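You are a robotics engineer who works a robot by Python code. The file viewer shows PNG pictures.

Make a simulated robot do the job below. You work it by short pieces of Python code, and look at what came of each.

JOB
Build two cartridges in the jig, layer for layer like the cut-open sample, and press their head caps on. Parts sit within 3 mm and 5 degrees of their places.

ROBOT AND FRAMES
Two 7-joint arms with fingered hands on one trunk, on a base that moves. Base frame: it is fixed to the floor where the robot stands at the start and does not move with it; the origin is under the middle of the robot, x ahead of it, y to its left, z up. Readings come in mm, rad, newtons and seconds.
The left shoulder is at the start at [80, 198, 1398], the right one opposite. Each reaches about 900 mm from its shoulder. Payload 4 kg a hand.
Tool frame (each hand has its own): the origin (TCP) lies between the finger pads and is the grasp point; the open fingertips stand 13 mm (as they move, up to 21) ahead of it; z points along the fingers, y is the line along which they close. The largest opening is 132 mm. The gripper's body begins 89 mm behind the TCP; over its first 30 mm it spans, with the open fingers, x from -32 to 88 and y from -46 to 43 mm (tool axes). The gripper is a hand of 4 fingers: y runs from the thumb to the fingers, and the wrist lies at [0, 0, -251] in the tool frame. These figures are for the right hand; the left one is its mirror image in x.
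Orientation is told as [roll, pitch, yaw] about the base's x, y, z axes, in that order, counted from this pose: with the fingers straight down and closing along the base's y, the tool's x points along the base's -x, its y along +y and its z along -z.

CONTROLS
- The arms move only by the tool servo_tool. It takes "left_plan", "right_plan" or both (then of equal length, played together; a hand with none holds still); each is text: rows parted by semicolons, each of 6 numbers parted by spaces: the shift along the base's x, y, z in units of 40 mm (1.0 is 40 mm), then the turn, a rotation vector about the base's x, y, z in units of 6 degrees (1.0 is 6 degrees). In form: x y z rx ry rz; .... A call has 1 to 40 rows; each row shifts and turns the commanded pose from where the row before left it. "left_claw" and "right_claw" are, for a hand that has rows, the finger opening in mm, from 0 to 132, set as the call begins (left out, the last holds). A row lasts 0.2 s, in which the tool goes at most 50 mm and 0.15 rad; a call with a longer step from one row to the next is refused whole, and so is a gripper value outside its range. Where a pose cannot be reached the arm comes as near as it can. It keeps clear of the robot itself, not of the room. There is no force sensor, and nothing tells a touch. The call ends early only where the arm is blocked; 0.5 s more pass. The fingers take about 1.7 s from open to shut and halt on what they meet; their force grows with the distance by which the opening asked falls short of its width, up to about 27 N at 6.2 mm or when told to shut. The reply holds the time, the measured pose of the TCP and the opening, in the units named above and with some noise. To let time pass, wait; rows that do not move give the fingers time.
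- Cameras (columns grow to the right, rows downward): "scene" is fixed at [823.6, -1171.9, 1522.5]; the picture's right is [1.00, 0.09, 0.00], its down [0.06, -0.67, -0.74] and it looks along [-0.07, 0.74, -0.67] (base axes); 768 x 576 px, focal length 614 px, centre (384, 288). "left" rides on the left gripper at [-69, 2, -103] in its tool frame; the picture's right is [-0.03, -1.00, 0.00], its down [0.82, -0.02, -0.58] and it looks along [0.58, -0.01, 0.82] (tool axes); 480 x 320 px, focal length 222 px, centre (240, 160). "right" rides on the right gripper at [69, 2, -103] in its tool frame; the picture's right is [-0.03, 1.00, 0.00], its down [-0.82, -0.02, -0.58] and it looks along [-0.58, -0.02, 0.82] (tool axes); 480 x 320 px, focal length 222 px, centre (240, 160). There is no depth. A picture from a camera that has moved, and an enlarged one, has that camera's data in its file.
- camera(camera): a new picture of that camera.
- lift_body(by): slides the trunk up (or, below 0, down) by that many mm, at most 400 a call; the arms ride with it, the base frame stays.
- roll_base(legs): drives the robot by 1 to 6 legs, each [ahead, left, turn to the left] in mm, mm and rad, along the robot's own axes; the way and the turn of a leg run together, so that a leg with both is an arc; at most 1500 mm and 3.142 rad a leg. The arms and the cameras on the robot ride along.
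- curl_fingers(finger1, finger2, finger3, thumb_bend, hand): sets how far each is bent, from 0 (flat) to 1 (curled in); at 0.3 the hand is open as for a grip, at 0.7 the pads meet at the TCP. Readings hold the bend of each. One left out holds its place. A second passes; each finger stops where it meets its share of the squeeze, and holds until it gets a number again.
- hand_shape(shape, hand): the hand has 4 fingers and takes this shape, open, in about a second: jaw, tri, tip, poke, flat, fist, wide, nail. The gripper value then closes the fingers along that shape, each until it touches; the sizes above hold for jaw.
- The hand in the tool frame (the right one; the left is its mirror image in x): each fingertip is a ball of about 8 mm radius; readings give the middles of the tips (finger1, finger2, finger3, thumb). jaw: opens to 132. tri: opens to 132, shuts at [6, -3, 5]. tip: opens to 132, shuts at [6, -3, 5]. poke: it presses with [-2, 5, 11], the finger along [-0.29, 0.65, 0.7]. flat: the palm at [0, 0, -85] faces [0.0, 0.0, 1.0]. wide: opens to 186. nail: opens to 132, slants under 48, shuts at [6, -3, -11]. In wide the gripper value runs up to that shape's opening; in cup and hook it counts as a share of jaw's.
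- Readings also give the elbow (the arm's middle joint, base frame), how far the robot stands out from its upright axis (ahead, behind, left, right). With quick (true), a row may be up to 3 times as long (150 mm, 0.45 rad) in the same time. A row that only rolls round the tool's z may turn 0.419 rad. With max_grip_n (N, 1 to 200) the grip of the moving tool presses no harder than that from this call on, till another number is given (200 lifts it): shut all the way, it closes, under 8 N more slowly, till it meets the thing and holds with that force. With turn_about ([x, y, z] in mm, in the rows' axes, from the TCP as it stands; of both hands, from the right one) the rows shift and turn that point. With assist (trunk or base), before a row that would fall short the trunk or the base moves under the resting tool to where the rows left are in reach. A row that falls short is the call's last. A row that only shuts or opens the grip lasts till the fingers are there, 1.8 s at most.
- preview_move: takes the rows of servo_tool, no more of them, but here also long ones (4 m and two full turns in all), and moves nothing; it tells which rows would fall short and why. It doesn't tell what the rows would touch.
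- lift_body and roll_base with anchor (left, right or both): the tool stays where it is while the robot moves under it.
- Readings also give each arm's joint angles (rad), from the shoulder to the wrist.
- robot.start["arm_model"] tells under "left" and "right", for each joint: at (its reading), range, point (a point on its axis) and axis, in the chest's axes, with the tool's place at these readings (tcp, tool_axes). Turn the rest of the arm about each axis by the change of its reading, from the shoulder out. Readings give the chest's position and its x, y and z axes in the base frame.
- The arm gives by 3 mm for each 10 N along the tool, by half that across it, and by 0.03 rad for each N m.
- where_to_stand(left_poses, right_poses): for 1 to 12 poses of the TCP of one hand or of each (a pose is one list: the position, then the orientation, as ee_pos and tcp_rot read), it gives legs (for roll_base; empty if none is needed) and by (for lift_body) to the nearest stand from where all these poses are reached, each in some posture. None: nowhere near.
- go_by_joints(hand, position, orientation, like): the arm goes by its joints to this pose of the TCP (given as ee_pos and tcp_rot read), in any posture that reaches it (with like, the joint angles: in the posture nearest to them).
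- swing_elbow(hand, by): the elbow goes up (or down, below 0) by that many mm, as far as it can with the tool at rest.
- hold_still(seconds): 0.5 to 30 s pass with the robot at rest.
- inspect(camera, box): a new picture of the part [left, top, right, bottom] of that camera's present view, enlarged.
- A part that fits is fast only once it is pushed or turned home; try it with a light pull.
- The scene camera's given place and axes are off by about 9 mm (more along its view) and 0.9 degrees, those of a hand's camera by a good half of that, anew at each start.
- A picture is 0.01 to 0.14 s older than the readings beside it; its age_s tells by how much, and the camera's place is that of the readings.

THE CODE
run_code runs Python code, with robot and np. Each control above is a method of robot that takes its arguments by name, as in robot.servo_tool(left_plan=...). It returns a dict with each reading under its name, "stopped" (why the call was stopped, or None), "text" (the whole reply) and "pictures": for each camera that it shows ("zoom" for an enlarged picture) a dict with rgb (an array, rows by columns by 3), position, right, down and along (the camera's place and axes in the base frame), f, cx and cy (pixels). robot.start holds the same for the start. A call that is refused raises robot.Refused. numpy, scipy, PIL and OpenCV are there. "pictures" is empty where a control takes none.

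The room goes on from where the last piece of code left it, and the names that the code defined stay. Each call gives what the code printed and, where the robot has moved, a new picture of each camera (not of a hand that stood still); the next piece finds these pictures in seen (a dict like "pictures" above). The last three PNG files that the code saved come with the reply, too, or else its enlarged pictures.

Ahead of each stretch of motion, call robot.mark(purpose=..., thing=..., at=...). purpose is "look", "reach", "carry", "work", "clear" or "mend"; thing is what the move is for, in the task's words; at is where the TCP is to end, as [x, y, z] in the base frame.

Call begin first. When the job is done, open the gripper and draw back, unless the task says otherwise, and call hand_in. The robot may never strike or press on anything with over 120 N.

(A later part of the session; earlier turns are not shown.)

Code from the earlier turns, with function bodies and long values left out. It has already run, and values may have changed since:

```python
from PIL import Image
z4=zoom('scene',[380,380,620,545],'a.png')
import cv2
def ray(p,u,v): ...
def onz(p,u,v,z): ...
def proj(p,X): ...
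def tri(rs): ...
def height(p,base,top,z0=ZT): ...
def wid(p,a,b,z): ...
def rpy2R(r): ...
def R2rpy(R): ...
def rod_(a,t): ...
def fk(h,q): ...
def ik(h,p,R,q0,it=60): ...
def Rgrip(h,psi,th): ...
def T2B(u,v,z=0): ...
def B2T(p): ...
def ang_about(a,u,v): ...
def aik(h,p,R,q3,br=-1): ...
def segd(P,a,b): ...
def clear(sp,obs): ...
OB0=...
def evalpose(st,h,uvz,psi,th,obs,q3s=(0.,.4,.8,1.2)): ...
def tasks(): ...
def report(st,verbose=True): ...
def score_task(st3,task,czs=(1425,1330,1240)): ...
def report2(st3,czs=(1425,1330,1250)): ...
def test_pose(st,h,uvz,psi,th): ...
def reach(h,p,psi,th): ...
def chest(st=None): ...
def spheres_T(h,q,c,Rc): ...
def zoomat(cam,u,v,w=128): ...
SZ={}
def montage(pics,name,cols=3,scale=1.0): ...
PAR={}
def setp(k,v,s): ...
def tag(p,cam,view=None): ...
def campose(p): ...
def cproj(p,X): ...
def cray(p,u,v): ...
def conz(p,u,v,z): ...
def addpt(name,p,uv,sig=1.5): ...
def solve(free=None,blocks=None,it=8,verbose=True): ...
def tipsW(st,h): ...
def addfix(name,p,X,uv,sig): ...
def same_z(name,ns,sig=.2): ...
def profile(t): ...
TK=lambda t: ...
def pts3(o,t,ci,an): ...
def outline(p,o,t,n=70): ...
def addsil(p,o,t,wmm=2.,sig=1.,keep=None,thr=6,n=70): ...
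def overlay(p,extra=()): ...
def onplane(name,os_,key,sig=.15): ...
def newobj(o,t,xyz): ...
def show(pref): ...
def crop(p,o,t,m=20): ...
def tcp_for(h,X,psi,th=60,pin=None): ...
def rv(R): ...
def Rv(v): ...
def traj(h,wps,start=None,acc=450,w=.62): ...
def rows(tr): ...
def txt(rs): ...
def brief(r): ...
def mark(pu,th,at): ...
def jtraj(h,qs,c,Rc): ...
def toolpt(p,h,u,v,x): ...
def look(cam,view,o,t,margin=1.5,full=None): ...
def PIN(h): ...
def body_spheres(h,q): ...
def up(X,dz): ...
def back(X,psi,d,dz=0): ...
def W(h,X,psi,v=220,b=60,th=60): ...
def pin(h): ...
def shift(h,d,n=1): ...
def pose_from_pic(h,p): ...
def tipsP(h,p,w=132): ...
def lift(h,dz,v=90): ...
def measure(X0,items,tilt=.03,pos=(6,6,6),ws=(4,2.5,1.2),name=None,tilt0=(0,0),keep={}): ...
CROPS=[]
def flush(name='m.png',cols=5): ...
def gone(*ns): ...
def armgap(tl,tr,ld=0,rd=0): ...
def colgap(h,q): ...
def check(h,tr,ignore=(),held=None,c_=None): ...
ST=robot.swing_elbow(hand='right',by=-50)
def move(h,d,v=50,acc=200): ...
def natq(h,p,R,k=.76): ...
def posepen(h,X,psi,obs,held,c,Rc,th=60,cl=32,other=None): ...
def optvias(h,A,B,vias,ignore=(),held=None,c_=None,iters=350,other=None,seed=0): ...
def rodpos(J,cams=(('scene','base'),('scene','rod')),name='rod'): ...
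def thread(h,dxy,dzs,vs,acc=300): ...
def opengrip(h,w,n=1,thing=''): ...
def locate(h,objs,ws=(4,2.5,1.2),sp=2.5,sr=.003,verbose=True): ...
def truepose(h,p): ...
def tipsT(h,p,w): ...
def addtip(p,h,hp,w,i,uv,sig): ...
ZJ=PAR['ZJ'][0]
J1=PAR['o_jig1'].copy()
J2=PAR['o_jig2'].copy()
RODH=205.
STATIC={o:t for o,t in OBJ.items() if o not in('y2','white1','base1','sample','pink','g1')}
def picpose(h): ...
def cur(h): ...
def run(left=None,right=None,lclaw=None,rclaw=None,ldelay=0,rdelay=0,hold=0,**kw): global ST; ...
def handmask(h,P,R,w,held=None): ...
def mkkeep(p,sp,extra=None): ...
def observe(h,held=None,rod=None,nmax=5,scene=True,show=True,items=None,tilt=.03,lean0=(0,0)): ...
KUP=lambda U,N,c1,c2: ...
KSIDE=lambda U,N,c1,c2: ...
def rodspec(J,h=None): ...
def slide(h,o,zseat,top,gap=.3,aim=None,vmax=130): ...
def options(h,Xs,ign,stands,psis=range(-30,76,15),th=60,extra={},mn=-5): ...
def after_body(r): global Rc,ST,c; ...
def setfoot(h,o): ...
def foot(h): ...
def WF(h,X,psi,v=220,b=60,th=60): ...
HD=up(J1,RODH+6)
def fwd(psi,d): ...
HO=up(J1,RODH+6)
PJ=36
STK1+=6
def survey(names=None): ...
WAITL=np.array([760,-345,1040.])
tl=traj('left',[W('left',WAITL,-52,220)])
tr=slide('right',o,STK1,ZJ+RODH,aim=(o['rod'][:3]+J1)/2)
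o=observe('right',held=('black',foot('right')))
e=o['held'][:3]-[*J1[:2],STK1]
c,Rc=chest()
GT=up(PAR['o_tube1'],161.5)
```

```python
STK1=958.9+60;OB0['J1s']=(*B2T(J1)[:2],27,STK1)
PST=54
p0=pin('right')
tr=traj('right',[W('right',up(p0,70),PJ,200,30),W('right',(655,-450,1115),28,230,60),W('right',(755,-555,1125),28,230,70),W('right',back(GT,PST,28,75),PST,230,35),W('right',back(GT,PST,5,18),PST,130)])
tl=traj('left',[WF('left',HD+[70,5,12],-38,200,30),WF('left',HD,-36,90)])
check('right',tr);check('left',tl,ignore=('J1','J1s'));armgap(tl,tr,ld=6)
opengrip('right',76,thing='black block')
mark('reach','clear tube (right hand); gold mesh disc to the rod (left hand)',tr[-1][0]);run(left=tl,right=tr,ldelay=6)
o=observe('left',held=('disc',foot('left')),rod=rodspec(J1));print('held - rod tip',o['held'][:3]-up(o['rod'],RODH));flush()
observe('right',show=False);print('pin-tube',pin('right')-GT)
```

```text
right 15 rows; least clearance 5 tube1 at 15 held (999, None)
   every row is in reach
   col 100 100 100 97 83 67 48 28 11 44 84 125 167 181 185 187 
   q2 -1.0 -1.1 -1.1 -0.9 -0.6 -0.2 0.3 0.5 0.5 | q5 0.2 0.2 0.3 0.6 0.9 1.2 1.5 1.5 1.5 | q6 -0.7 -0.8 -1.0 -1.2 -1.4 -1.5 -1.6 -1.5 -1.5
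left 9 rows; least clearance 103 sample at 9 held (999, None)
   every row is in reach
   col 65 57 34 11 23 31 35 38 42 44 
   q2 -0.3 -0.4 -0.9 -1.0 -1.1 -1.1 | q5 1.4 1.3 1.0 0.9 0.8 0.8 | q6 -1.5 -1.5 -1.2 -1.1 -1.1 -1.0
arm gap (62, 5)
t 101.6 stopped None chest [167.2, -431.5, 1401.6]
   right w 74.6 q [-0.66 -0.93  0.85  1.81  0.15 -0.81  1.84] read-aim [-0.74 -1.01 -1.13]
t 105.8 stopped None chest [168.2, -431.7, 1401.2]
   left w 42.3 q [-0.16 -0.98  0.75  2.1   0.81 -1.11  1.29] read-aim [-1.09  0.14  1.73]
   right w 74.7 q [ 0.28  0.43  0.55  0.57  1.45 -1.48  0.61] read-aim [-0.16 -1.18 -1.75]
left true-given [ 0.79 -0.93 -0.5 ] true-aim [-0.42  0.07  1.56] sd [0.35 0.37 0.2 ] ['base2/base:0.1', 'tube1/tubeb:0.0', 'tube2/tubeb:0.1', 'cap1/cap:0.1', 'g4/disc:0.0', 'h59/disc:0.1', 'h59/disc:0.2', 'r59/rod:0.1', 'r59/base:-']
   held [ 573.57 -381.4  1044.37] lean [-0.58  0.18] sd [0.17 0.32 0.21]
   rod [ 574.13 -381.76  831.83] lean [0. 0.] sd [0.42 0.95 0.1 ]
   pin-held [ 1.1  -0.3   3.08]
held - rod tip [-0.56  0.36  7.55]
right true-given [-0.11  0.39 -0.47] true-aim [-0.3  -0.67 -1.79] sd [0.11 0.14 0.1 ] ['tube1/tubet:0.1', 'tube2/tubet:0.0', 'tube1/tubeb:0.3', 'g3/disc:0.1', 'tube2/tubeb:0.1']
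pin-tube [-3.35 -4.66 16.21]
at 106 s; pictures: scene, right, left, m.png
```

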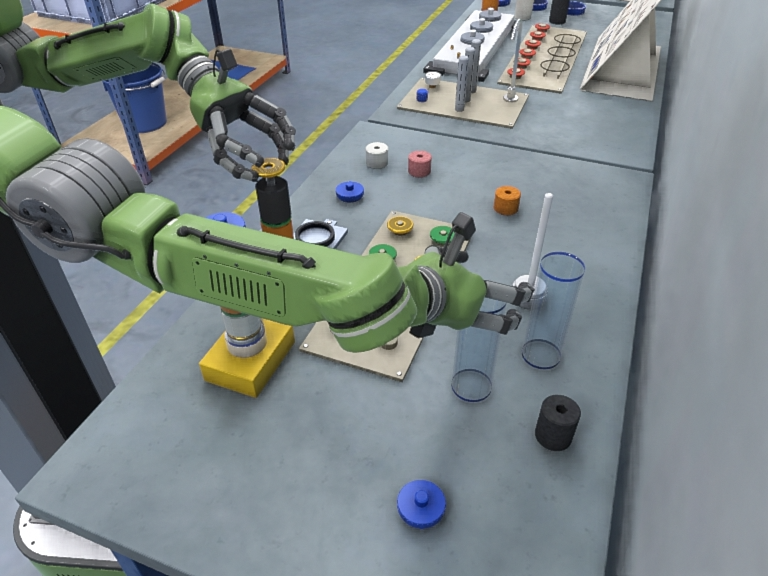

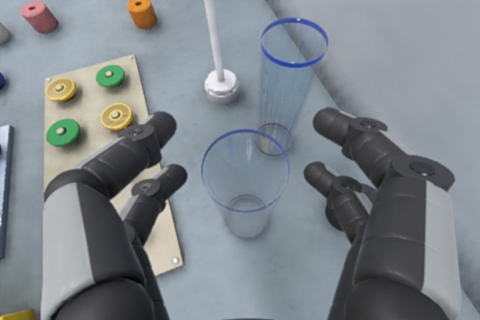

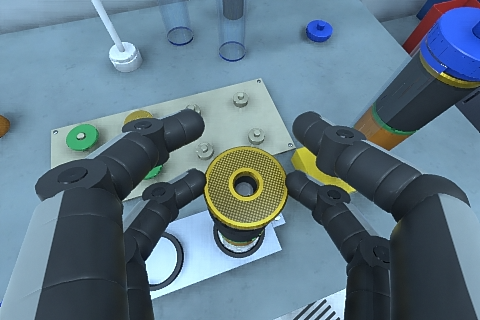

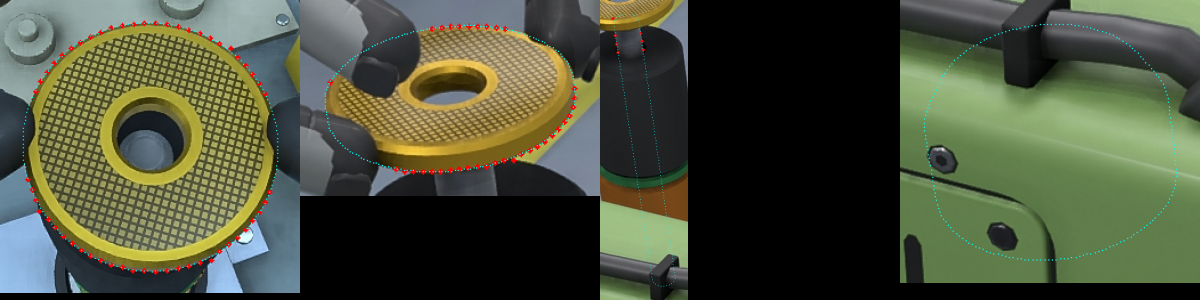

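```python
setfoot('left',o)
tl=slide('left',o,STK1,ZJ+RODH,gap=.6)
tr=traj('right',[W('right',GT+fwd(PST,.5),PST,35)],acc=200)
mark('carry','gold mesh disc, down the rod (right hand reaches the tube)',tl[-1][0]);run(left=tl,right=tr)
o=observe('left',held=('disc',foot('left')));e=o['held'][:3]-[*J1[:2],STK1];print('held - seat',e)
observe('right',show=False);print('pin-tube',pin('right')-GT)
flush()
zt=tag(zoomat('right',246,175,170),'right');Image.fromarray(cv2.resize(zt['rgb'],None,fx=2,fy=2,interpolation=cv2.INTER_CUBIC)).save('a.png');print(zt['f'])
```

```text
t 107.3 stopped None chest [168.3, -431.7, 1401.2]
   left w 42.7 q [-0.16 -0.96  0.7   2.06  0.82 -1.03  1.23] read-aim [-0.88 -0.37 -0.51]
   right w 74.7 q [ 0.26  0.47  0.49  0.55  1.45 -1.43  0.55] read-aim [ 0.83 -0.58  0.3 ]
left true-given [0.91 0.21 0.57] true-aim [-0.46 -0.18  0.35] sd [0.36 0.32 0.19] ['g4/disc:0.1', 'base2/base:0.1', 'tube1/tubeb:0.1', 'tube2/tubeb:0.1', 'cap1/cap:0.1', 'h61/disc:0.1', 'h61/disc:0.1']
   held [ 574.09 -381.41 1019.73] lean [-0.44  0.65] sd [0.17 0.31 0.22]
   pin-held [ 0.66 -0.82  3.2 ]
held - seat [0.05 0.46 0.83]
right true-given [-0.78  1.1   0.22] true-aim [0.7  0.56 0.66] sd [0.11 0.13 0.09] ['tube1/tubet:0.1', 'tube2/tubet:0.1', 'tube1/tubeb:0.2', 'g3/disc:0.1', 'tube2/tubeb:0.1']
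pin-tube [0.99 0.94 0.66]
627.6
at 107 s; pictures: scene, right, left, m.png, a.png
```

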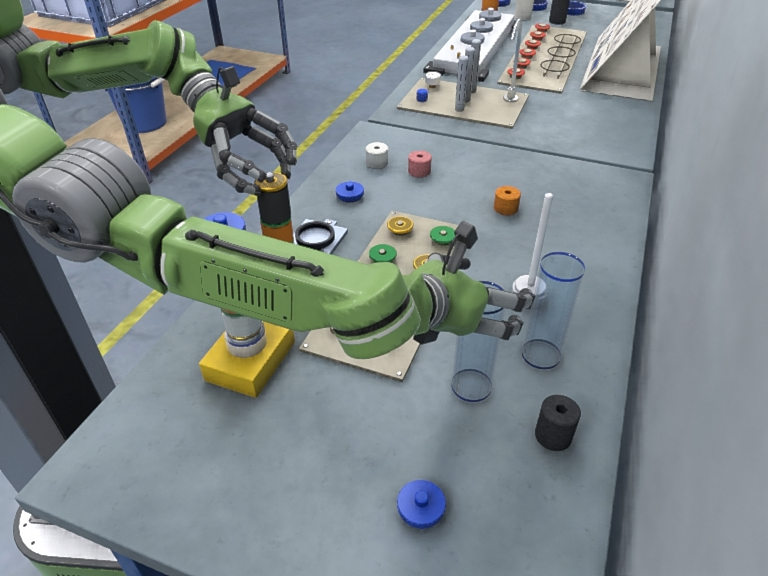

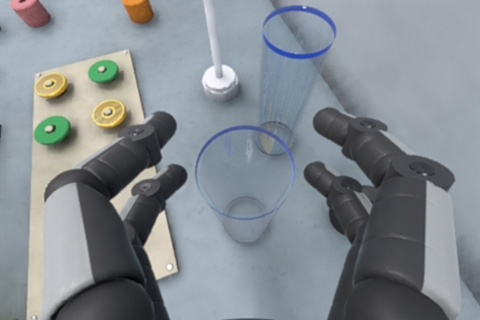

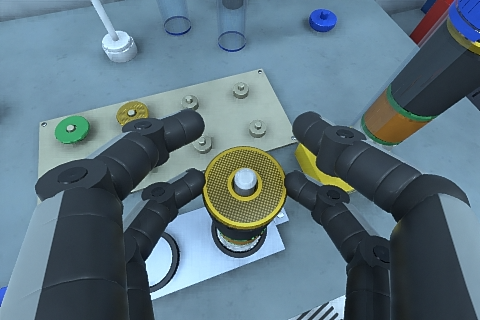

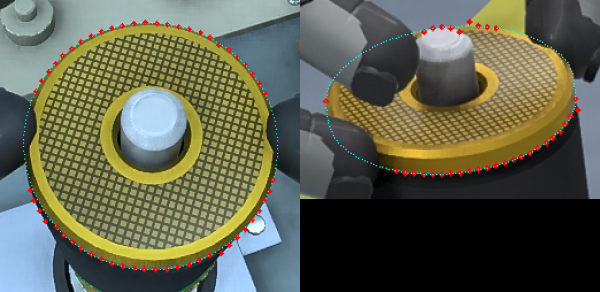

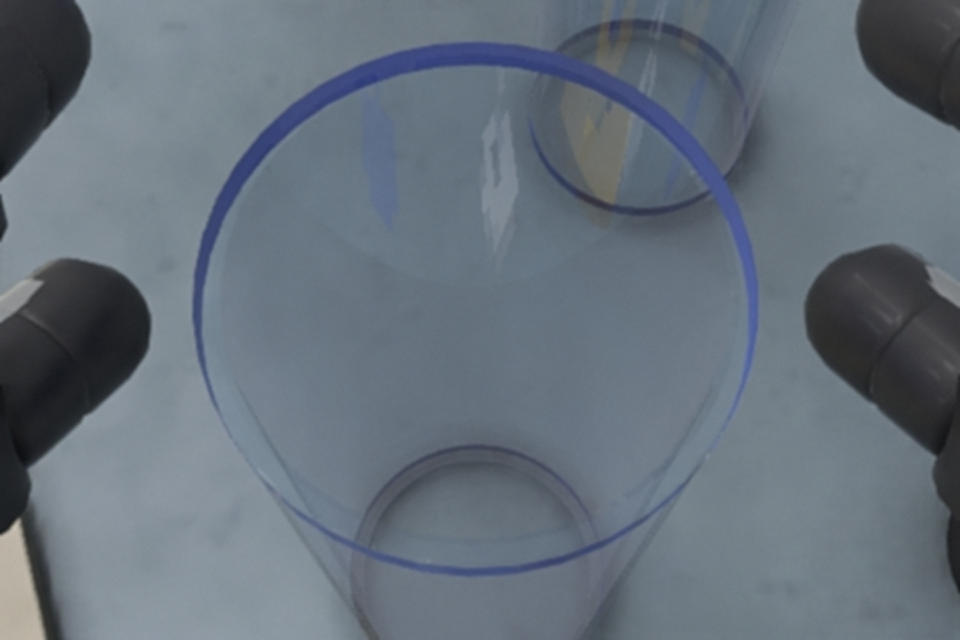

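```python
mark('reach','clear tube (left hand lets go of the gold mesh disc)',cur('right')[0])
run(left=shift('left',[0,0,0]),right=shift('right',[-.5,-.3,0]),lclaw=68,rclaw=51,max_grip_n=14,hold=1)
STK1+=6;OB0['J1s']=(*B2T(J1)[:2],27,STK1);gone('tube1');STATIC.pop('tube1')
def TUBE(h): return [(h,'tubet'),(h,'tubeb'),('scene','tubet'),('scene','tubeb')]
o=observe('right',held=('tube',PAR['o_tube1']),items=TUBE('right'));setfoot('right',o);flush();print(ST['right_fingertips'])
p0=pin('left')
tl=traj('left',[W('left',up(p0,50),-36,200,25),W('left',(690,-350,1085),-38,220,60),W('left',(830,-300,1075),-42,220)])
p0=pin('right');HTB=up(J1,RODH+7);PJT=38
tr=traj('right',[W('right',up(p0,50),PST,120,30),W('right',(765,-535,1190),36,220,70),W('right',(690,-460,1222),32,220,50),WF('right',HTB+[30,-20,10],PJT,200,25),WF('right',HTB,PJT,70)],acc=320)
check('left',tl,ignore=('J1s',));check('right',tr,held=(29,162),ignore=('J1','J1s'));armgap(tl,tr)
```

```text
t 109.8 stopped None chest [168.0, -431.6, 1401.2]
   left w 67.4 q [-0.16 -0.96  0.69  2.06  0.82 -1.03  1.22] read-aim [-0.65  0.33 -1.16]
   right w 51.7 q [ 0.26  0.47  0.49  0.55  1.45 -1.44  0.55] read-aim [ 0.33 -0.86 -0.26]
right true-given [-0.85  1.11  0.28] true-aim [0.12 0.27 0.14] sd [0.15 0.18 0.14] ['tube2/tubet:0.0', 'g3/disc:0.1', 'y3/disc:0.1', 'base2/base:0.2', 'y4/disc:0.1', 'h63/tubet:0.1', 'h63/tubeb:0.4', 'h63/tubet:0.0', 'h63/tubeb:0.1']
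   held [ 893.39 -590.58  821.89] lean [-0.   -0.02] sd [0.08 0.13 0.17]
   pin-held [  0.72   0.82 162.32]
[[18.3, 33.6, 5.3], [-18.0, 34.8, 5.5], [-18.1, -35.2, 4.6], [17.8, -33.8, 4.6]]
left 10 rows; least clearance 28 J1 at 0 held (999, None)
   every row is in reach
   col 45 45 45 34 22 13 14 44 74 94 100 
   q2 -1.1 -1.1 -1.0 -0.6 -0.2 -0.1 -0.1 | q5 0.8 0.8 1.0 1.1 1.2 1.2 1.2 | q6 -1.0 -1.1 -1.2 -1.4 -1.5 -1.5 -1.5
right 16 rows; least clearance 46 sample at 5 held (68, 'tube2')
   every row is in reach
   col 192 190 187 176 148 118 93 70 47 31 39 55 68 80 88 94 97 
   q2 0.5 0.5 0.2 -0.1 -0.3 -0.6 -0.8 -1.0 -1.1 -1.1 | q5 1.4 1.4 1.4 1.3 1.1 0.9 0.7 0.6 0.5 0.5 | q6 -1.4 -1.5 -1.6 -1.6 -1.7 -1.7 -1.6 -1.5 -1.4 -1.4
arm gap (118, 16)
at 110 s; pictures: scene, right, left, m.png
```

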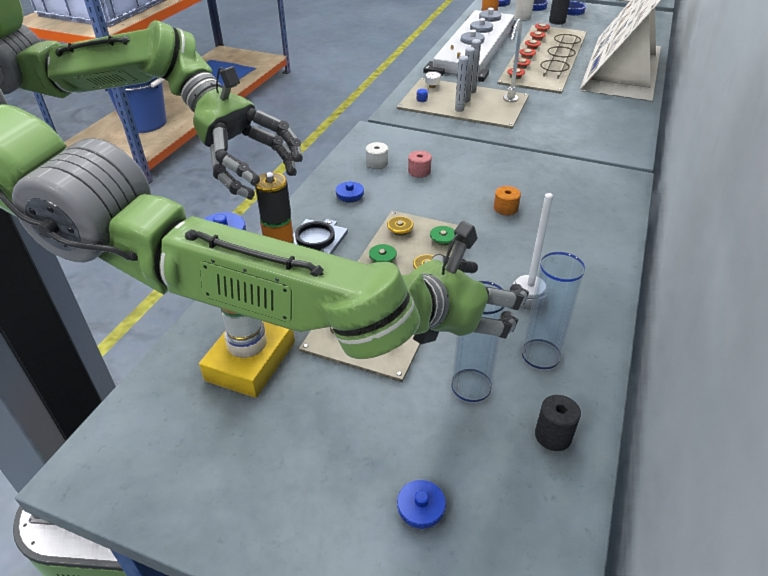

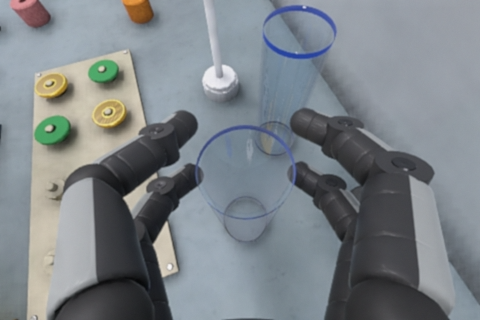

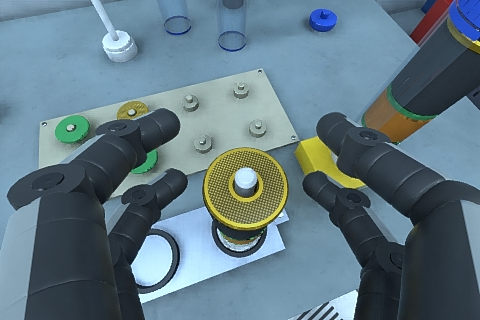

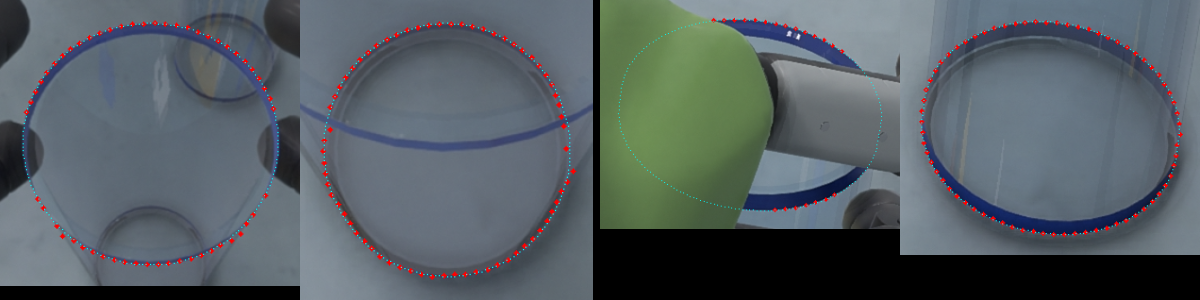

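```python
mark('carry','clear tube, over the first stack (left hand heads for the second base)',tr[-1][0]);run(left=tl,right=tr)
o=observe('right',held=('tube',foot('right')),items=TUBE('right'));print('held - rod tip',o['held'][:3]-up(J1,RODH));flush()
XS=[measure([*J1[:2],z],[('scene',t)],tilt=.001,pos=(1,1,.4),ws=(2.5,1.5,1),name=t,keep={('scene',t):KSIDE}) for t,z in(('white',867.5),('orange',913.2),('black',958.9))]
zz=zoomat('scene',275,190);Image.fromarray(zz['rgb']).save('a.png');CROPS.clear()
```

```text
t 114.2 stopped None chest [166.7, -430.7, 1402.1]
   left w 67.5 q [ 0.16 -0.04  0.79  1.2   1.22 -1.49  1.13] read-aim [-0.49 -0.52 -1.27]
   right w 51.2 q [-0.62 -0.86  1.21  2.06  0.51 -1.62  2.03] read-aim [ 1.03 -1.19 -0.09]
right true-given [-1.46  0.32 -1.13] true-aim [ 0.68 -0.97 -0.73] sd [0.31 0.27 0.15] ['tube2/tubet:0.1', 'white2/white:0.1', 'black2/black:0.1', 'jig1/ring:0.1', 'base2/base:0.1', 'h64/tubet:0.2', 'h64/tubeb:0.3', 'h64/tubet:-', 'h64/tubeb:0.1']
   held [ 576.38 -382.43 1042.47] lean [-0.58 -0.32] sd [0.12 0.21 0.15]
   pin-held [ -0.75  -0.12 162.94]
held - rod tip [ 2.34 -0.56  5.65]
white [ 573.4  -381.76  867.56] lean deg [-0.  0.] sd [0.25 0.76 0.38] [0.06 0.06] res [0.06]
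orange [ 573.   -381.75  913.29] lean deg [-0. -0.] sd [0.26 0.8  0.38] [0.06 0.06] res [0.08]
black [ 574.15 -381.64  958.93] lean deg [0. 0.] sd [0.26 0.8  0.38] [0.06 0.06] res [0.06]
at 114 s; pictures: scene, right, left, m.png, a.png
```

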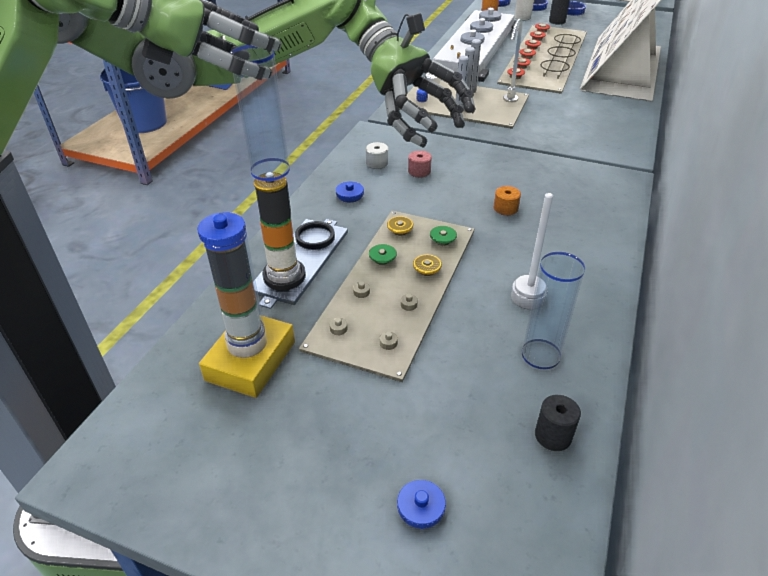

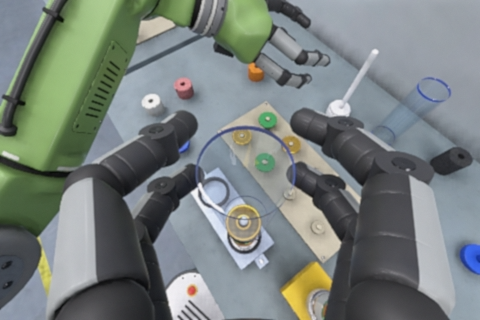

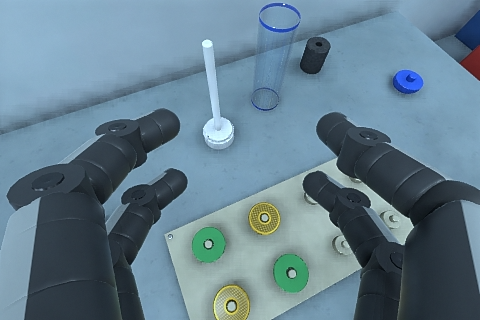

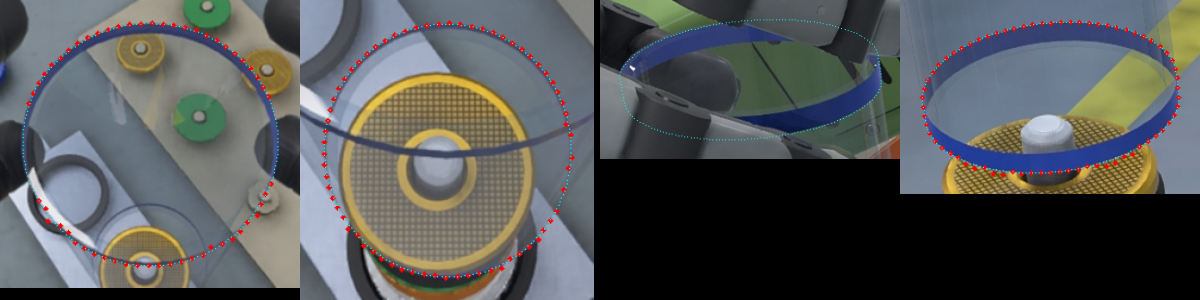

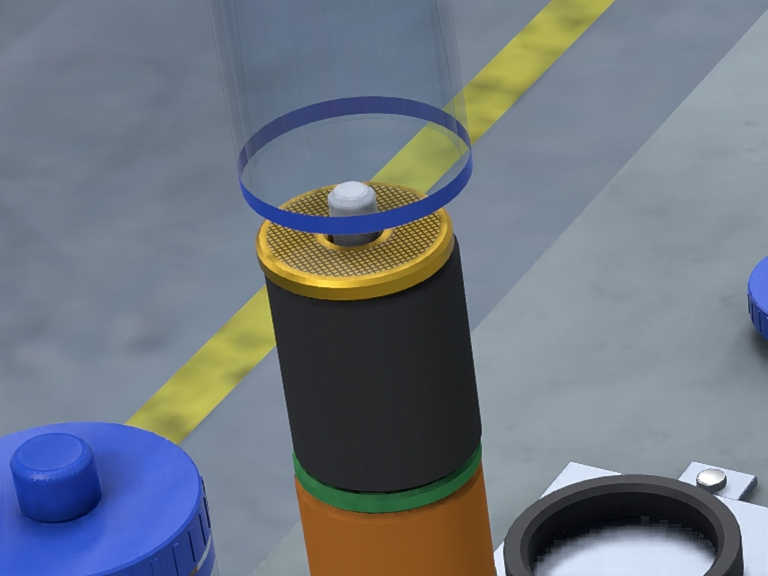

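```python
def tubepath(h,o,aim,zs,vs,level=True):
    P,R=cur(h);F=o['held'][:3];lx,ly=o['held'][3:];Q=Rv([ly,-lx,0]) if level else np.eye(3)
    return traj(h,[(np.array([aim[0],aim[1],z])+Q@(P-F),Q@R,v,2) for z,v in zip(zs,vs)],acc=250)
AIMT=np.array([573.7,-381.7])
tr=tubepath('right',o,AIMT,[1036,1008],[30,28])
mark('carry','clear tube, down over the stack',tr[-1][0]);run(right=tr)
o=observe('right',held=('tube',[*AIMT,1008]),items=TUBE('right'));flush()
zz=zoomat('scene',275,195);Image.fromarray(zz['rgb']).save('a.png')
```

```text
t 116.1 stopped None chest [166.7, -430.7, 1402.1]
   right w 51.2 q [-0.63 -0.88  1.1   2.08  0.45 -1.5   1.99] read-aim [-1.27 -0.07 -0.58]
right true-given [ 0.32 -1.06  1.16] true-aim [-0.62 -0.91 -0.15] sd [0.48 0.22 0.17] ['tube2/tubet:0.1', 'tube2/tubeb:0.1', 'base2/base:0.1', 'white2/white:0.1', 'orange/orange:0.1', 'h68/tubet:0.1', 'h68/tubeb:0.2', 'h68/tubet:0.0', 'h68/tubeb:0.4']
   held [ 573.59 -381.77 1008.03] lean [-0.29 -0.08] sd [0.14 0.31 0.22]
   pin-held [  0.39   0.04 162.75]
at 116 s; pictures: scene, right, m.png, a.png
```

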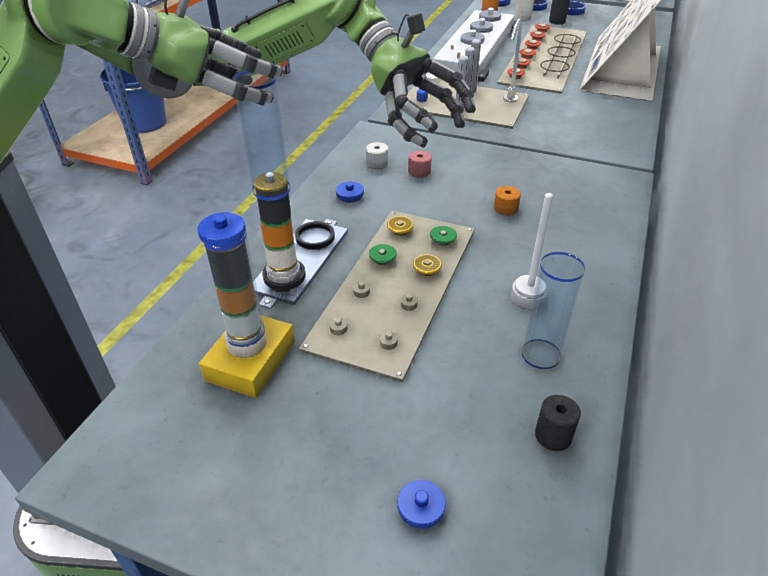

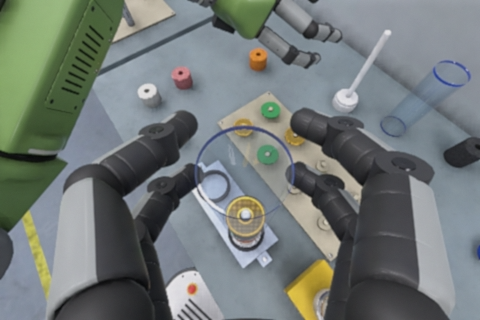

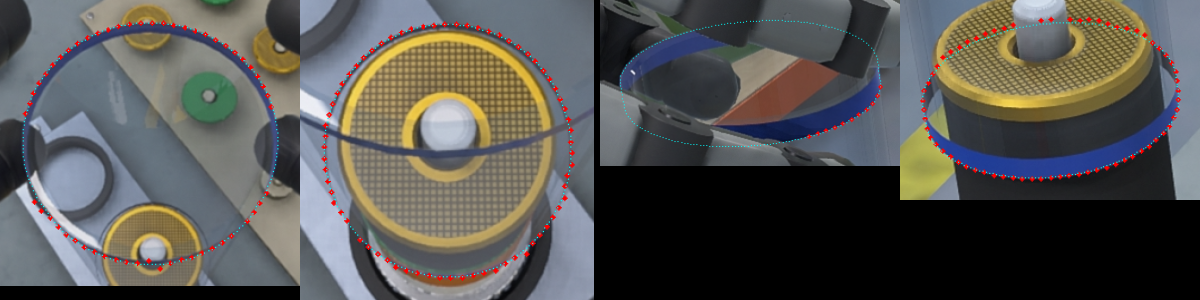

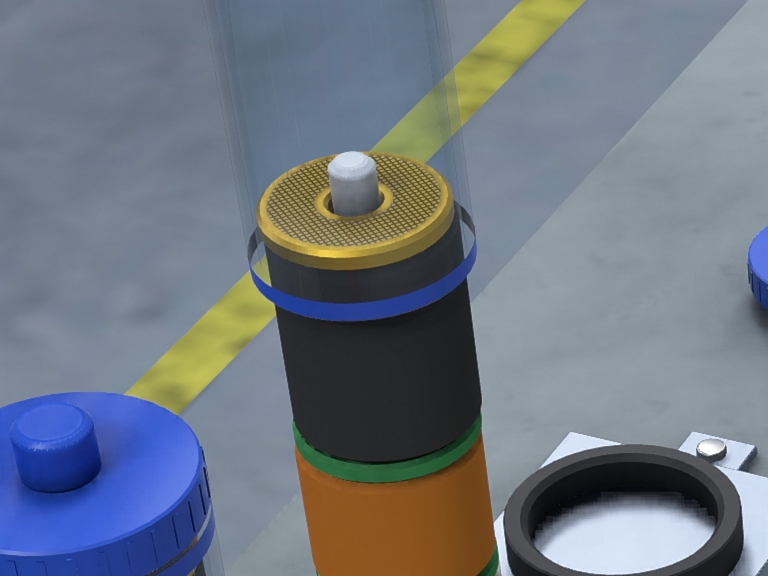

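```python
tr=tubepath('right',o,AIMT+[.1,-.1],[1000,868,ZJ+21.6],[50,80,22],level=False)
mark('carry','clear tube, onto the base',tr[-1][0]);run(right=tr)
o=observe('right',held=('tube',[*AIMT,ZJ+22]),items=[('right','tubet'),('scene','tubet'),('scene','tubeb')]);print('foot above jig floor',o['held'][2]-ZJ);flush()
montage([zoomat('scene',275,190),zoomat('scene',283,255)],'a.png',2)
```

```text
t 119.4 stopped None chest [166.6, -430.7, 1402.1]
   right w 51.3 q [-0.63 -0.84  0.73  1.94  0.27 -0.91  1.78] read-aim [-0.26  0.94  0.18]
right true-given [-0.8   0.35  0.09] true-aim [-0.53  1.22  0.22] sd [0.26 0.31 0.2 ] ['y3/disc:0.1', 'y4/disc:0.1', 'cap2/cap:0.2', 'tube2/tubeb:0.1', 'g4/disc:0.1', 'h69/tubet:0.1', 'h69/tubet:0.2', 'h69/tubeb:0.2']
   held [ 573.75 -381.17  853.79] lean [-0.38 -0.08] sd [0.18 0.38 0.26]
   pin-held [ -0.06   0.62 162.58]
foot above jig floor 21.972512543634934
at 119 s; pictures: scene, right, m.png, a.png
```

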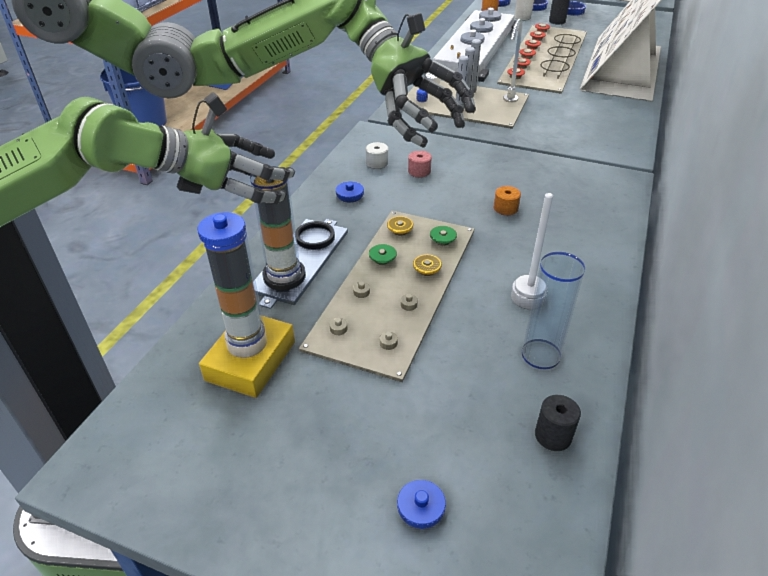

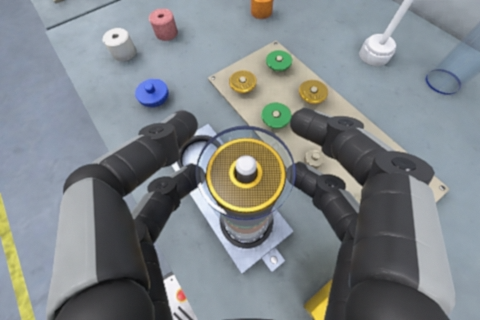

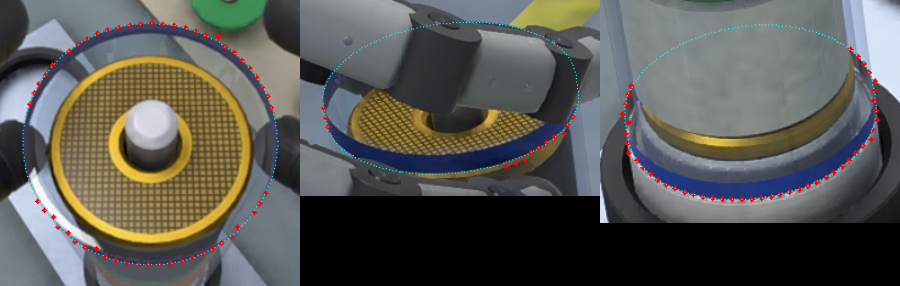

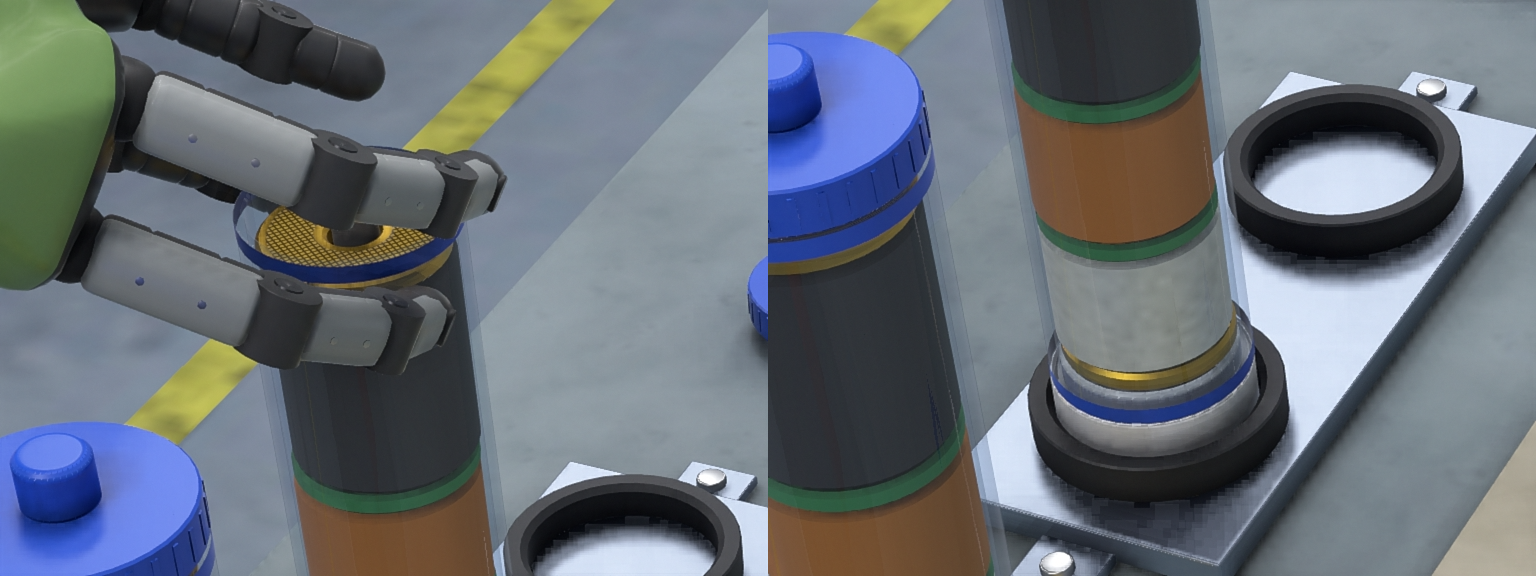

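```python
OB0['J1s']=(*B2T(J1)[:2],30,1033);THC=50
c,Rc=chest()
GC=up(PAR['o_cap1'],17.7+8.4);PSC=12
GB=up(PAR['o_base2'],182);PSB=-30
options('right',[GC],['cap1'],[(0,0,1400)],psis=range(-5,31,5),th=THC);options('left',[GB],['base2','base2f'],[(0,0,1400)],psis=range(-45,-9,5))
p0=pin('right')
tr=traj('right',[W('right',up(p0,60),PJT,200,30),W('right',(655,-450,1115),28,230,60),W('right',(745,-570,1122),18,230,70,57),W('right',(815,-740,1010),PSC,230,80,THC),W('right',back(GC,PSC,5,22),PSC,200,0,THC)])
tl=traj('left',[W('left',back(GB,PSB,50,30),PSB,180,25),W('left',back(GB,PSB,22,12),PSB,100)])
check('right',tr,ignore=('J1s','cap1'));check('left',tl);armgap(tl,tr,ld=6)
```

```text
50 (0, 0, 1400) -5:81sa/L565/0.7-0.7/1.2 0:87sa/L569/0.7-0.7/1.1 5:93sa/L574/0.8-0.8/0.9 10:99sa/L581/0.9-0.9/0.8 15:105sa/L589/0.9-0.9/0.7 20:112sa/L598/1.0-1.0/0.6 25:119sa/L608/1.1-1.1/0.5 30:125sa/L619/1.2-1.2/0.4
   60 (0, 0, 1400) -40:60tu/L640/0.8-0.8/0.5 -35:59tu/L630/0.7-0.7/0.7 -30:58tu/L622/0.7-0.7/0.9 -25:57tu/L616/0.6-0.6/1.1 -20:54tu/L612/0.6-0.6/1.3 -15:53tu/L610/0.6-0.6/1.6 -10:51tu/L609/0.6-0.6/1.8
right 18 rows; least clearance 27 J1 at 1 held (999, None)
   every row is in reach
   col 97 97 97 90 77 62 46 30 14 17 33 50 66 81 94 104 116 126 128 
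   q2 -1.1 -1.1 -1.1 -0.9 -0.7 -0.5 -0.3 -0.1 0.0 0.1 0.1 | q5 0.3 0.3 0.4 0.6 0.7 0.8 0.8 0.9 0.9 1.0 1.0 | q6 -0.8 -0.9 -1.0 -1.2 -1.4 -1.4 -1.4 -1.2 -1.1 -1.0 -1.0
left 8 rows; least clearance 31 base2 at 8 held (999, None)
   every row is in reach
   col 99 102 110 120 135 151 163 175 181 
   q2 -0.1 0.0 0.2 0.4 0.5 0.5 | q5 1.2 1.1 1.0 0.8 0.8 0.8 | q6 -1.5 -1.4 -1.1 -0.9 -0.8 -0.8
arm gap (98, 2)
at 119 s; pictures: scene
```

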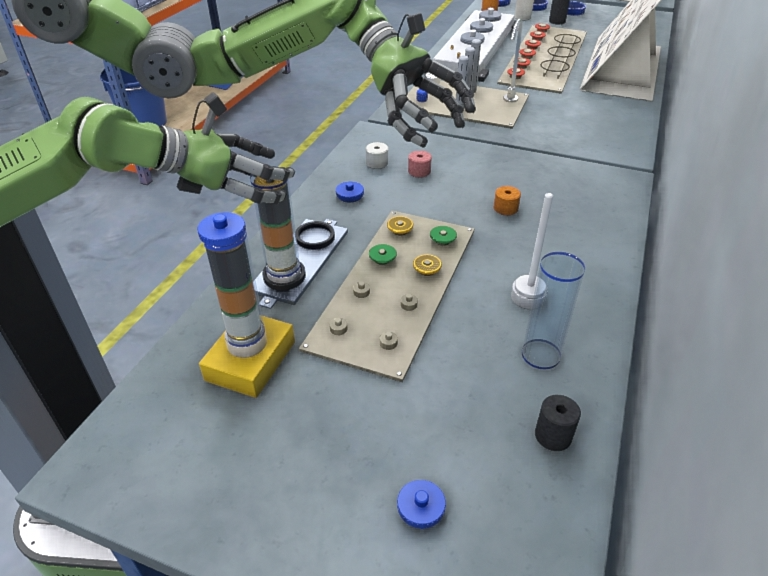

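```python
opengrip('right',74,thing='clear tube')
mark('reach','head cap (right hand), second base (left hand)',tr[-1][0]);run(left=tl,right=tr,ldelay=8,lclaw=40)
observe('right',show='all');observe('left',show='all');print('pin-cap',pin('right')-GC,'pin-base',pin('left')-GB);flush(cols=5)
NEW=[(SZ['cap2'],'cap2','knob'),(z4,'cap1','knob'),(SZ['cap1'],'cap1','knob')]
montage([overlay(tag(zoomat('right',246,195,160),'right'),[up(PAR['o_cap1'],29)]),cv2.resize(overlay(SZ['cap2'],[up(PAR['o_cap2'],29),up(PAR['o_cap2'],17.7)])[180:400,220:550],(480,320)),cv2.resize(zoomat('scene',275,190)['rgb'],(427,320))],'a.png')
```

```text
t 121.0 stopped None chest [166.6, -430.7, 1402.1]
   right w 73.2 q [-0.63 -0.85  0.73  1.94  0.27 -0.91  1.78] read-aim [ 0.18 -0.35 -0.  ]
t 125.8 stopped None chest [168.6, -431.6, 1402.1]
   left w 39.1 q [-0.08  0.52  0.4   0.7   0.84 -0.83  1.04] read-aim [ 1.32  0.31 -0.25]
   right w 73.5 q [ 0.48  0.09  0.5   0.88  0.96 -1.    0.86] read-aim [ 1.45 -0.32  0.51]
right true-given [-1.05  1.16  1.03] true-aim [0.61 0.52 1.04] sd [0.28 0.28 0.38] ['cap1/cap:0.1']
left true-given [-0.34 -0.71 -0.42] true-aim [ 0.98  0.38 -0.36] sd [0.19 0.2  0.14] ['tube2/tubet:0.1', 'base2/base:0.1', 'black2/black:0.1']
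pin-cap [-4.32 -0.49 23.05] pin-base [-18.05  11.42  11.64]
at 126 s; pictures: scene, right, left, m.png, a.png
```

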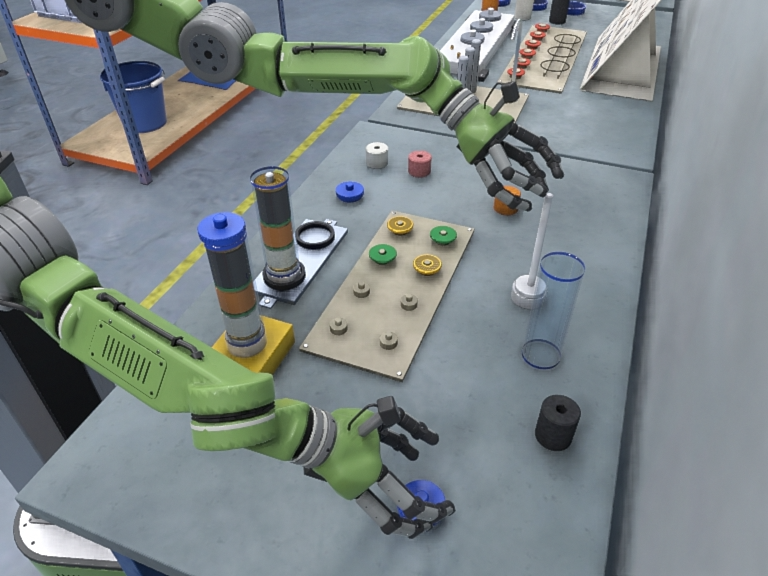

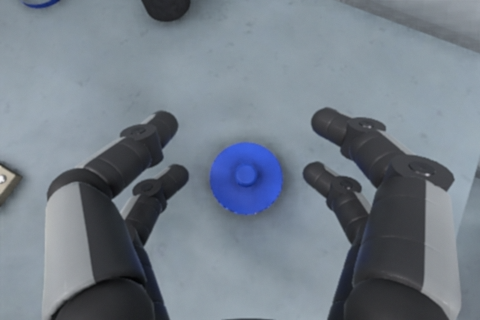

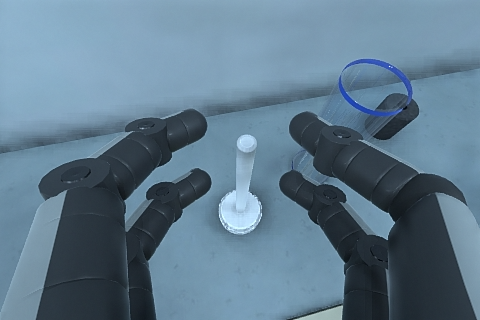

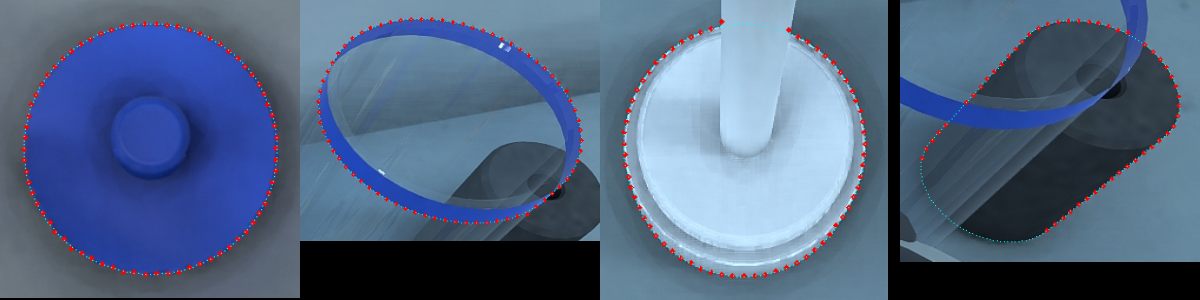

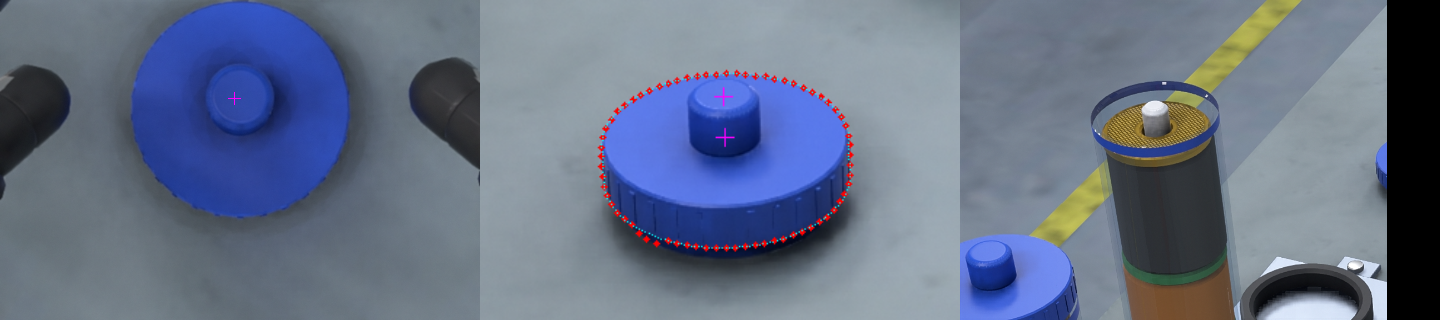

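```python
tr=traj('right',[W('right',GC+fwd(PSC,.5)+[0,0,.2],PSC,30,0,THC)],acc=200)
tl=traj('left',[W('left',GB+fwd(PSB,.2),PSB,35)],acc=200)
mark('reach','head cap (right hand), second base (left hand)',tr[-1][0]);run(left=tl,right=tr,rclaw=34)
observe('right',show=False);observe('left',show=False);eR=pin('right')-GC;eL=pin('left')-GB;print('pin-cap',eR,'pin-base',eL)
montage([overlay(tag(zoomat('right',246,180,140),'right'),[up(PAR['o_cap1'],29.7)]),tag(zoomat('left',246,180,140),'left'),cv2.resize(zoomat('scene',421,500)['rgb'],(427,320))],'a.png')
```

```text
t 127.3 stopped None chest [169.0, -431.7, 1402.1]
   left w 39.1 q [-0.1   0.67  0.27  0.58  0.87 -0.73  0.95] read-aim [-0.35  0.76  0.75]
   right w 33.5 q [ 0.48  0.15  0.43  0.82  0.98 -0.93  0.78] read-aim [-1.29 -1.56  0.73]
right true-given [-0.6   0.77  0.15] true-aim [-1.08 -0.84  0.72] sd [0.27 0.25 0.39] ['cap1/cap:0.1']
left true-given [ 0.32 -0.07 -0.56] true-aim [0.16 1.16 0.83] sd [0.19 0.19 0.14] ['tube2/tubet:0.1', 'base2/base:0.1', 'black2/black:0.1']
pin-cap [-0.59 -0.7   0.92] pin-base [0.36 1.09 0.83]
at 127 s; pictures: scene, right, left, a.png
```

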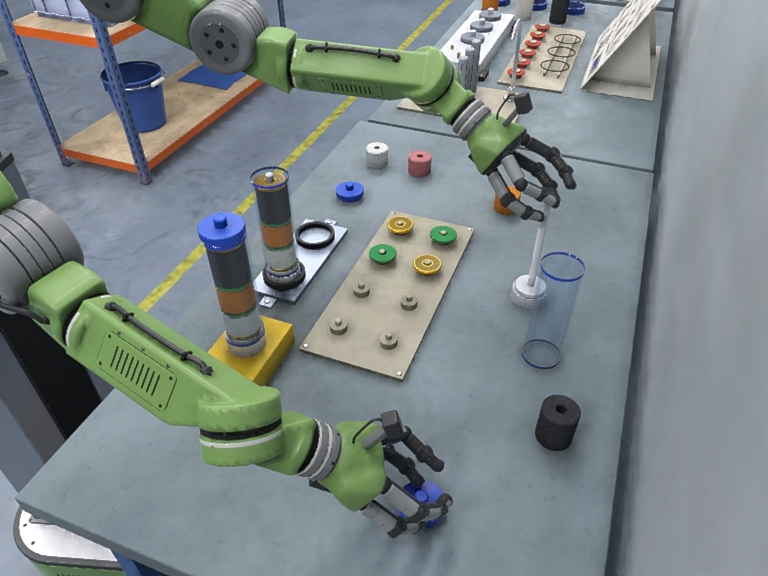

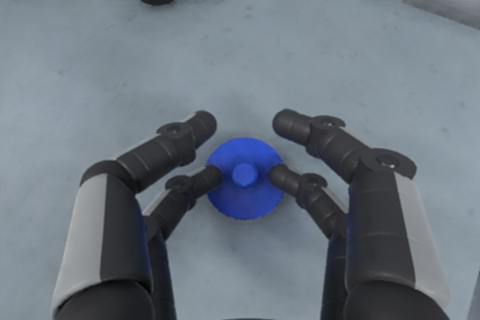

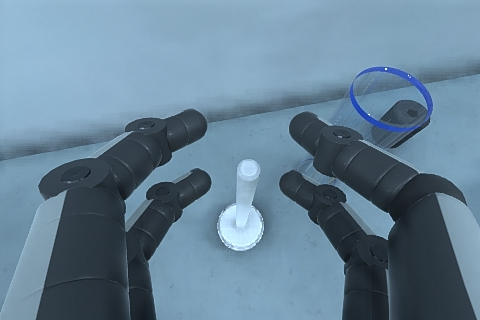

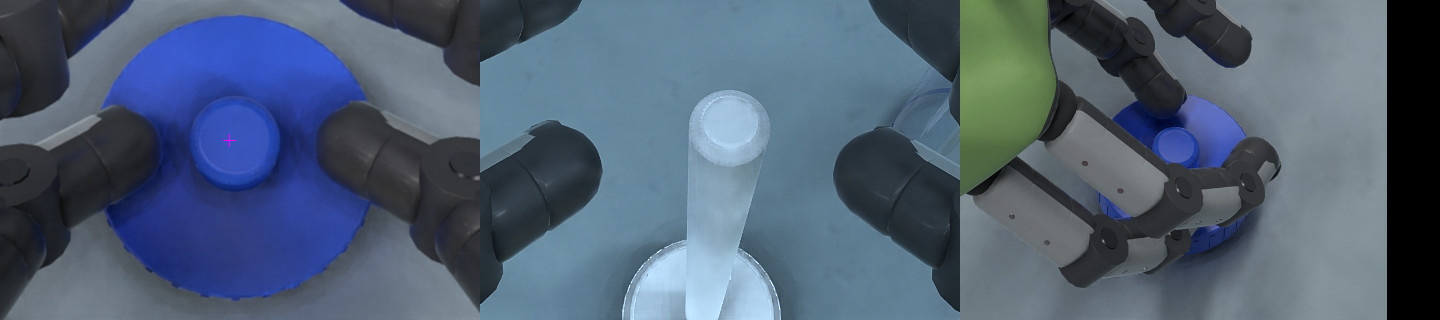

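```python
mark('reach','head cap (right hand), second base (left hand)',cur('right')[0])
run(left=shift('left',[-.3,-1,0]),right=shift('right',[1.,.7,-.8]),lclaw=4,rclaw=8,max_grip_n=18,hold=4)
print(ST['left_fingertips'],ST['right_fingertips'])
gone('cap1','base2','base2f');STATIC.pop('cap1');STATIC.pop('base2')
def BASE(h): return [(h,'base'),(h,'rod'),('scene','base'),('scene','rod')]
o=observe('right',held=('cap',PAR['o_cap1']));setfoot('right',o)
o=observe('left',held=('base',PAR['o_base2']),items=BASE('left'));setfoot('left',o);flush(cols=6)
HC=up(J1,RODH+7);PJC=38;PJ2=-76
p0=pin('right')
tr=traj('right',[W('right',up(p0,50),PSC,150,30,THC),W('right',(800,-700,1060),14,230,70,THC),W('right',(725,-540,1125),20,230,70,THC),WF('right',HC+[40,-25,22],32,220,35,THC),WF('right',HC,PJC,90,0,THC)])
p0=pin('left');HB=up(J2,19)
tl=traj('left',[W('left',up(p0,55),PSB,100,30),W('left',(780,-290,1085),-55,200,80),WF('left',up(HB,22)+[15,0,0],PJ2,200,20),WF('left',HB,PJ2,60)],acc=330)
check('right',tr,held=(29,27),ignore=('J1','J1s'));check('left',tl,held=(29,182));armgap(tl,tr)
```

```text
t 128.8 stopped None chest [168.8, -431.6, 1402.1]
   left w 6.8 q [-0.1   0.67  0.27  0.58  0.86 -0.73  0.95] read-aim [-0.23 -0.54 -1.41]
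   right w 13.7 q [ 0.47  0.16  0.43  0.81  0.98 -0.93  0.78] read-aim [ 0.06  0.43 -0.05]
[[-18.5, 4.6, 2.6], [18.0, 12.0, 5.0], [18.2, -12.2, 5.2], [-18.1, -8.5, 3.4]] [[18.6, 3.8, 0.7], [-18.5, 13.8, 4.1], [-17.6, -12.8, 3.3], [17.7, -5.8, 2.2]]
right true-given [-0.33  0.44  0.18] true-aim [0.06 0.78 0.07] sd [0.61 0.39 0.91] ['h74/cap:0.3', 'h74/cap:0.1']
   held [ 827.26 -788.03  821.48] lean [-0.12  0.14] sd [0.39 0.62 1.04]
   pin-held [ 1.35  0.48 26.55]
left true-given [-0.33  0.45  0.07] true-aim [-0.53 -0.51 -0.72] sd [0.22 0.18 0.26] ['tube2/tubet:0.1', 'black2/black:0.0', 'h75/base:0.1', 'h75/rod:0.1', 'h75/base:0.1', 'h75/rod:0.3']
   held [ 992.86 -390.06  821.84] lean [-0.35  0.  ] sd [0.1  0.25 0.22]
   pin-held [ -0.52  -0.26 181.89]
right 18 rows; least clearance 62 sample at 9 held (88, 'sample')
   every row is in reach
   col 137 134 128 113 96 85 75 62 47 32 21 31 47 62 78 88 92 96 98 
   q2 0.1 0.1 -0.1 -0.2 -0.4 -0.5 -0.7 -0.9 -1.0 -1.0 -1.0 | q5 1.0 0.9 0.9 0.9 0.8 0.7 0.6 0.5 0.4 0.4 0.4 | q6 -0.9 -1.0 -1.2 -1.4 -1.6 -1.6 -1.6 -1.5 -1.4 -1.3 -1.3
left 16 rows; least clearance 57 J1s at 16 held (61, 'J1s')
   every row is in reach
   col 201 199 195 189 171 154 137 122 114 101 90 79 69 60 53 49 46 
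   q2 0.7 0.6 0.5 0.2 0.0 -0.1 -0.3 -0.4 -0.4 -0.4 | q5 0.9 0.8 0.9 1.1 1.4 1.6 1.9 2.1 2.1 2.1 | q6 -0.7 -0.8 -1.0 -1.3 -1.6 -1.9 -2.3 -2.5 -2.5 -2.5
arm gap (35, 18)
at 129 s; pictures: scene, right, left, m.png
```

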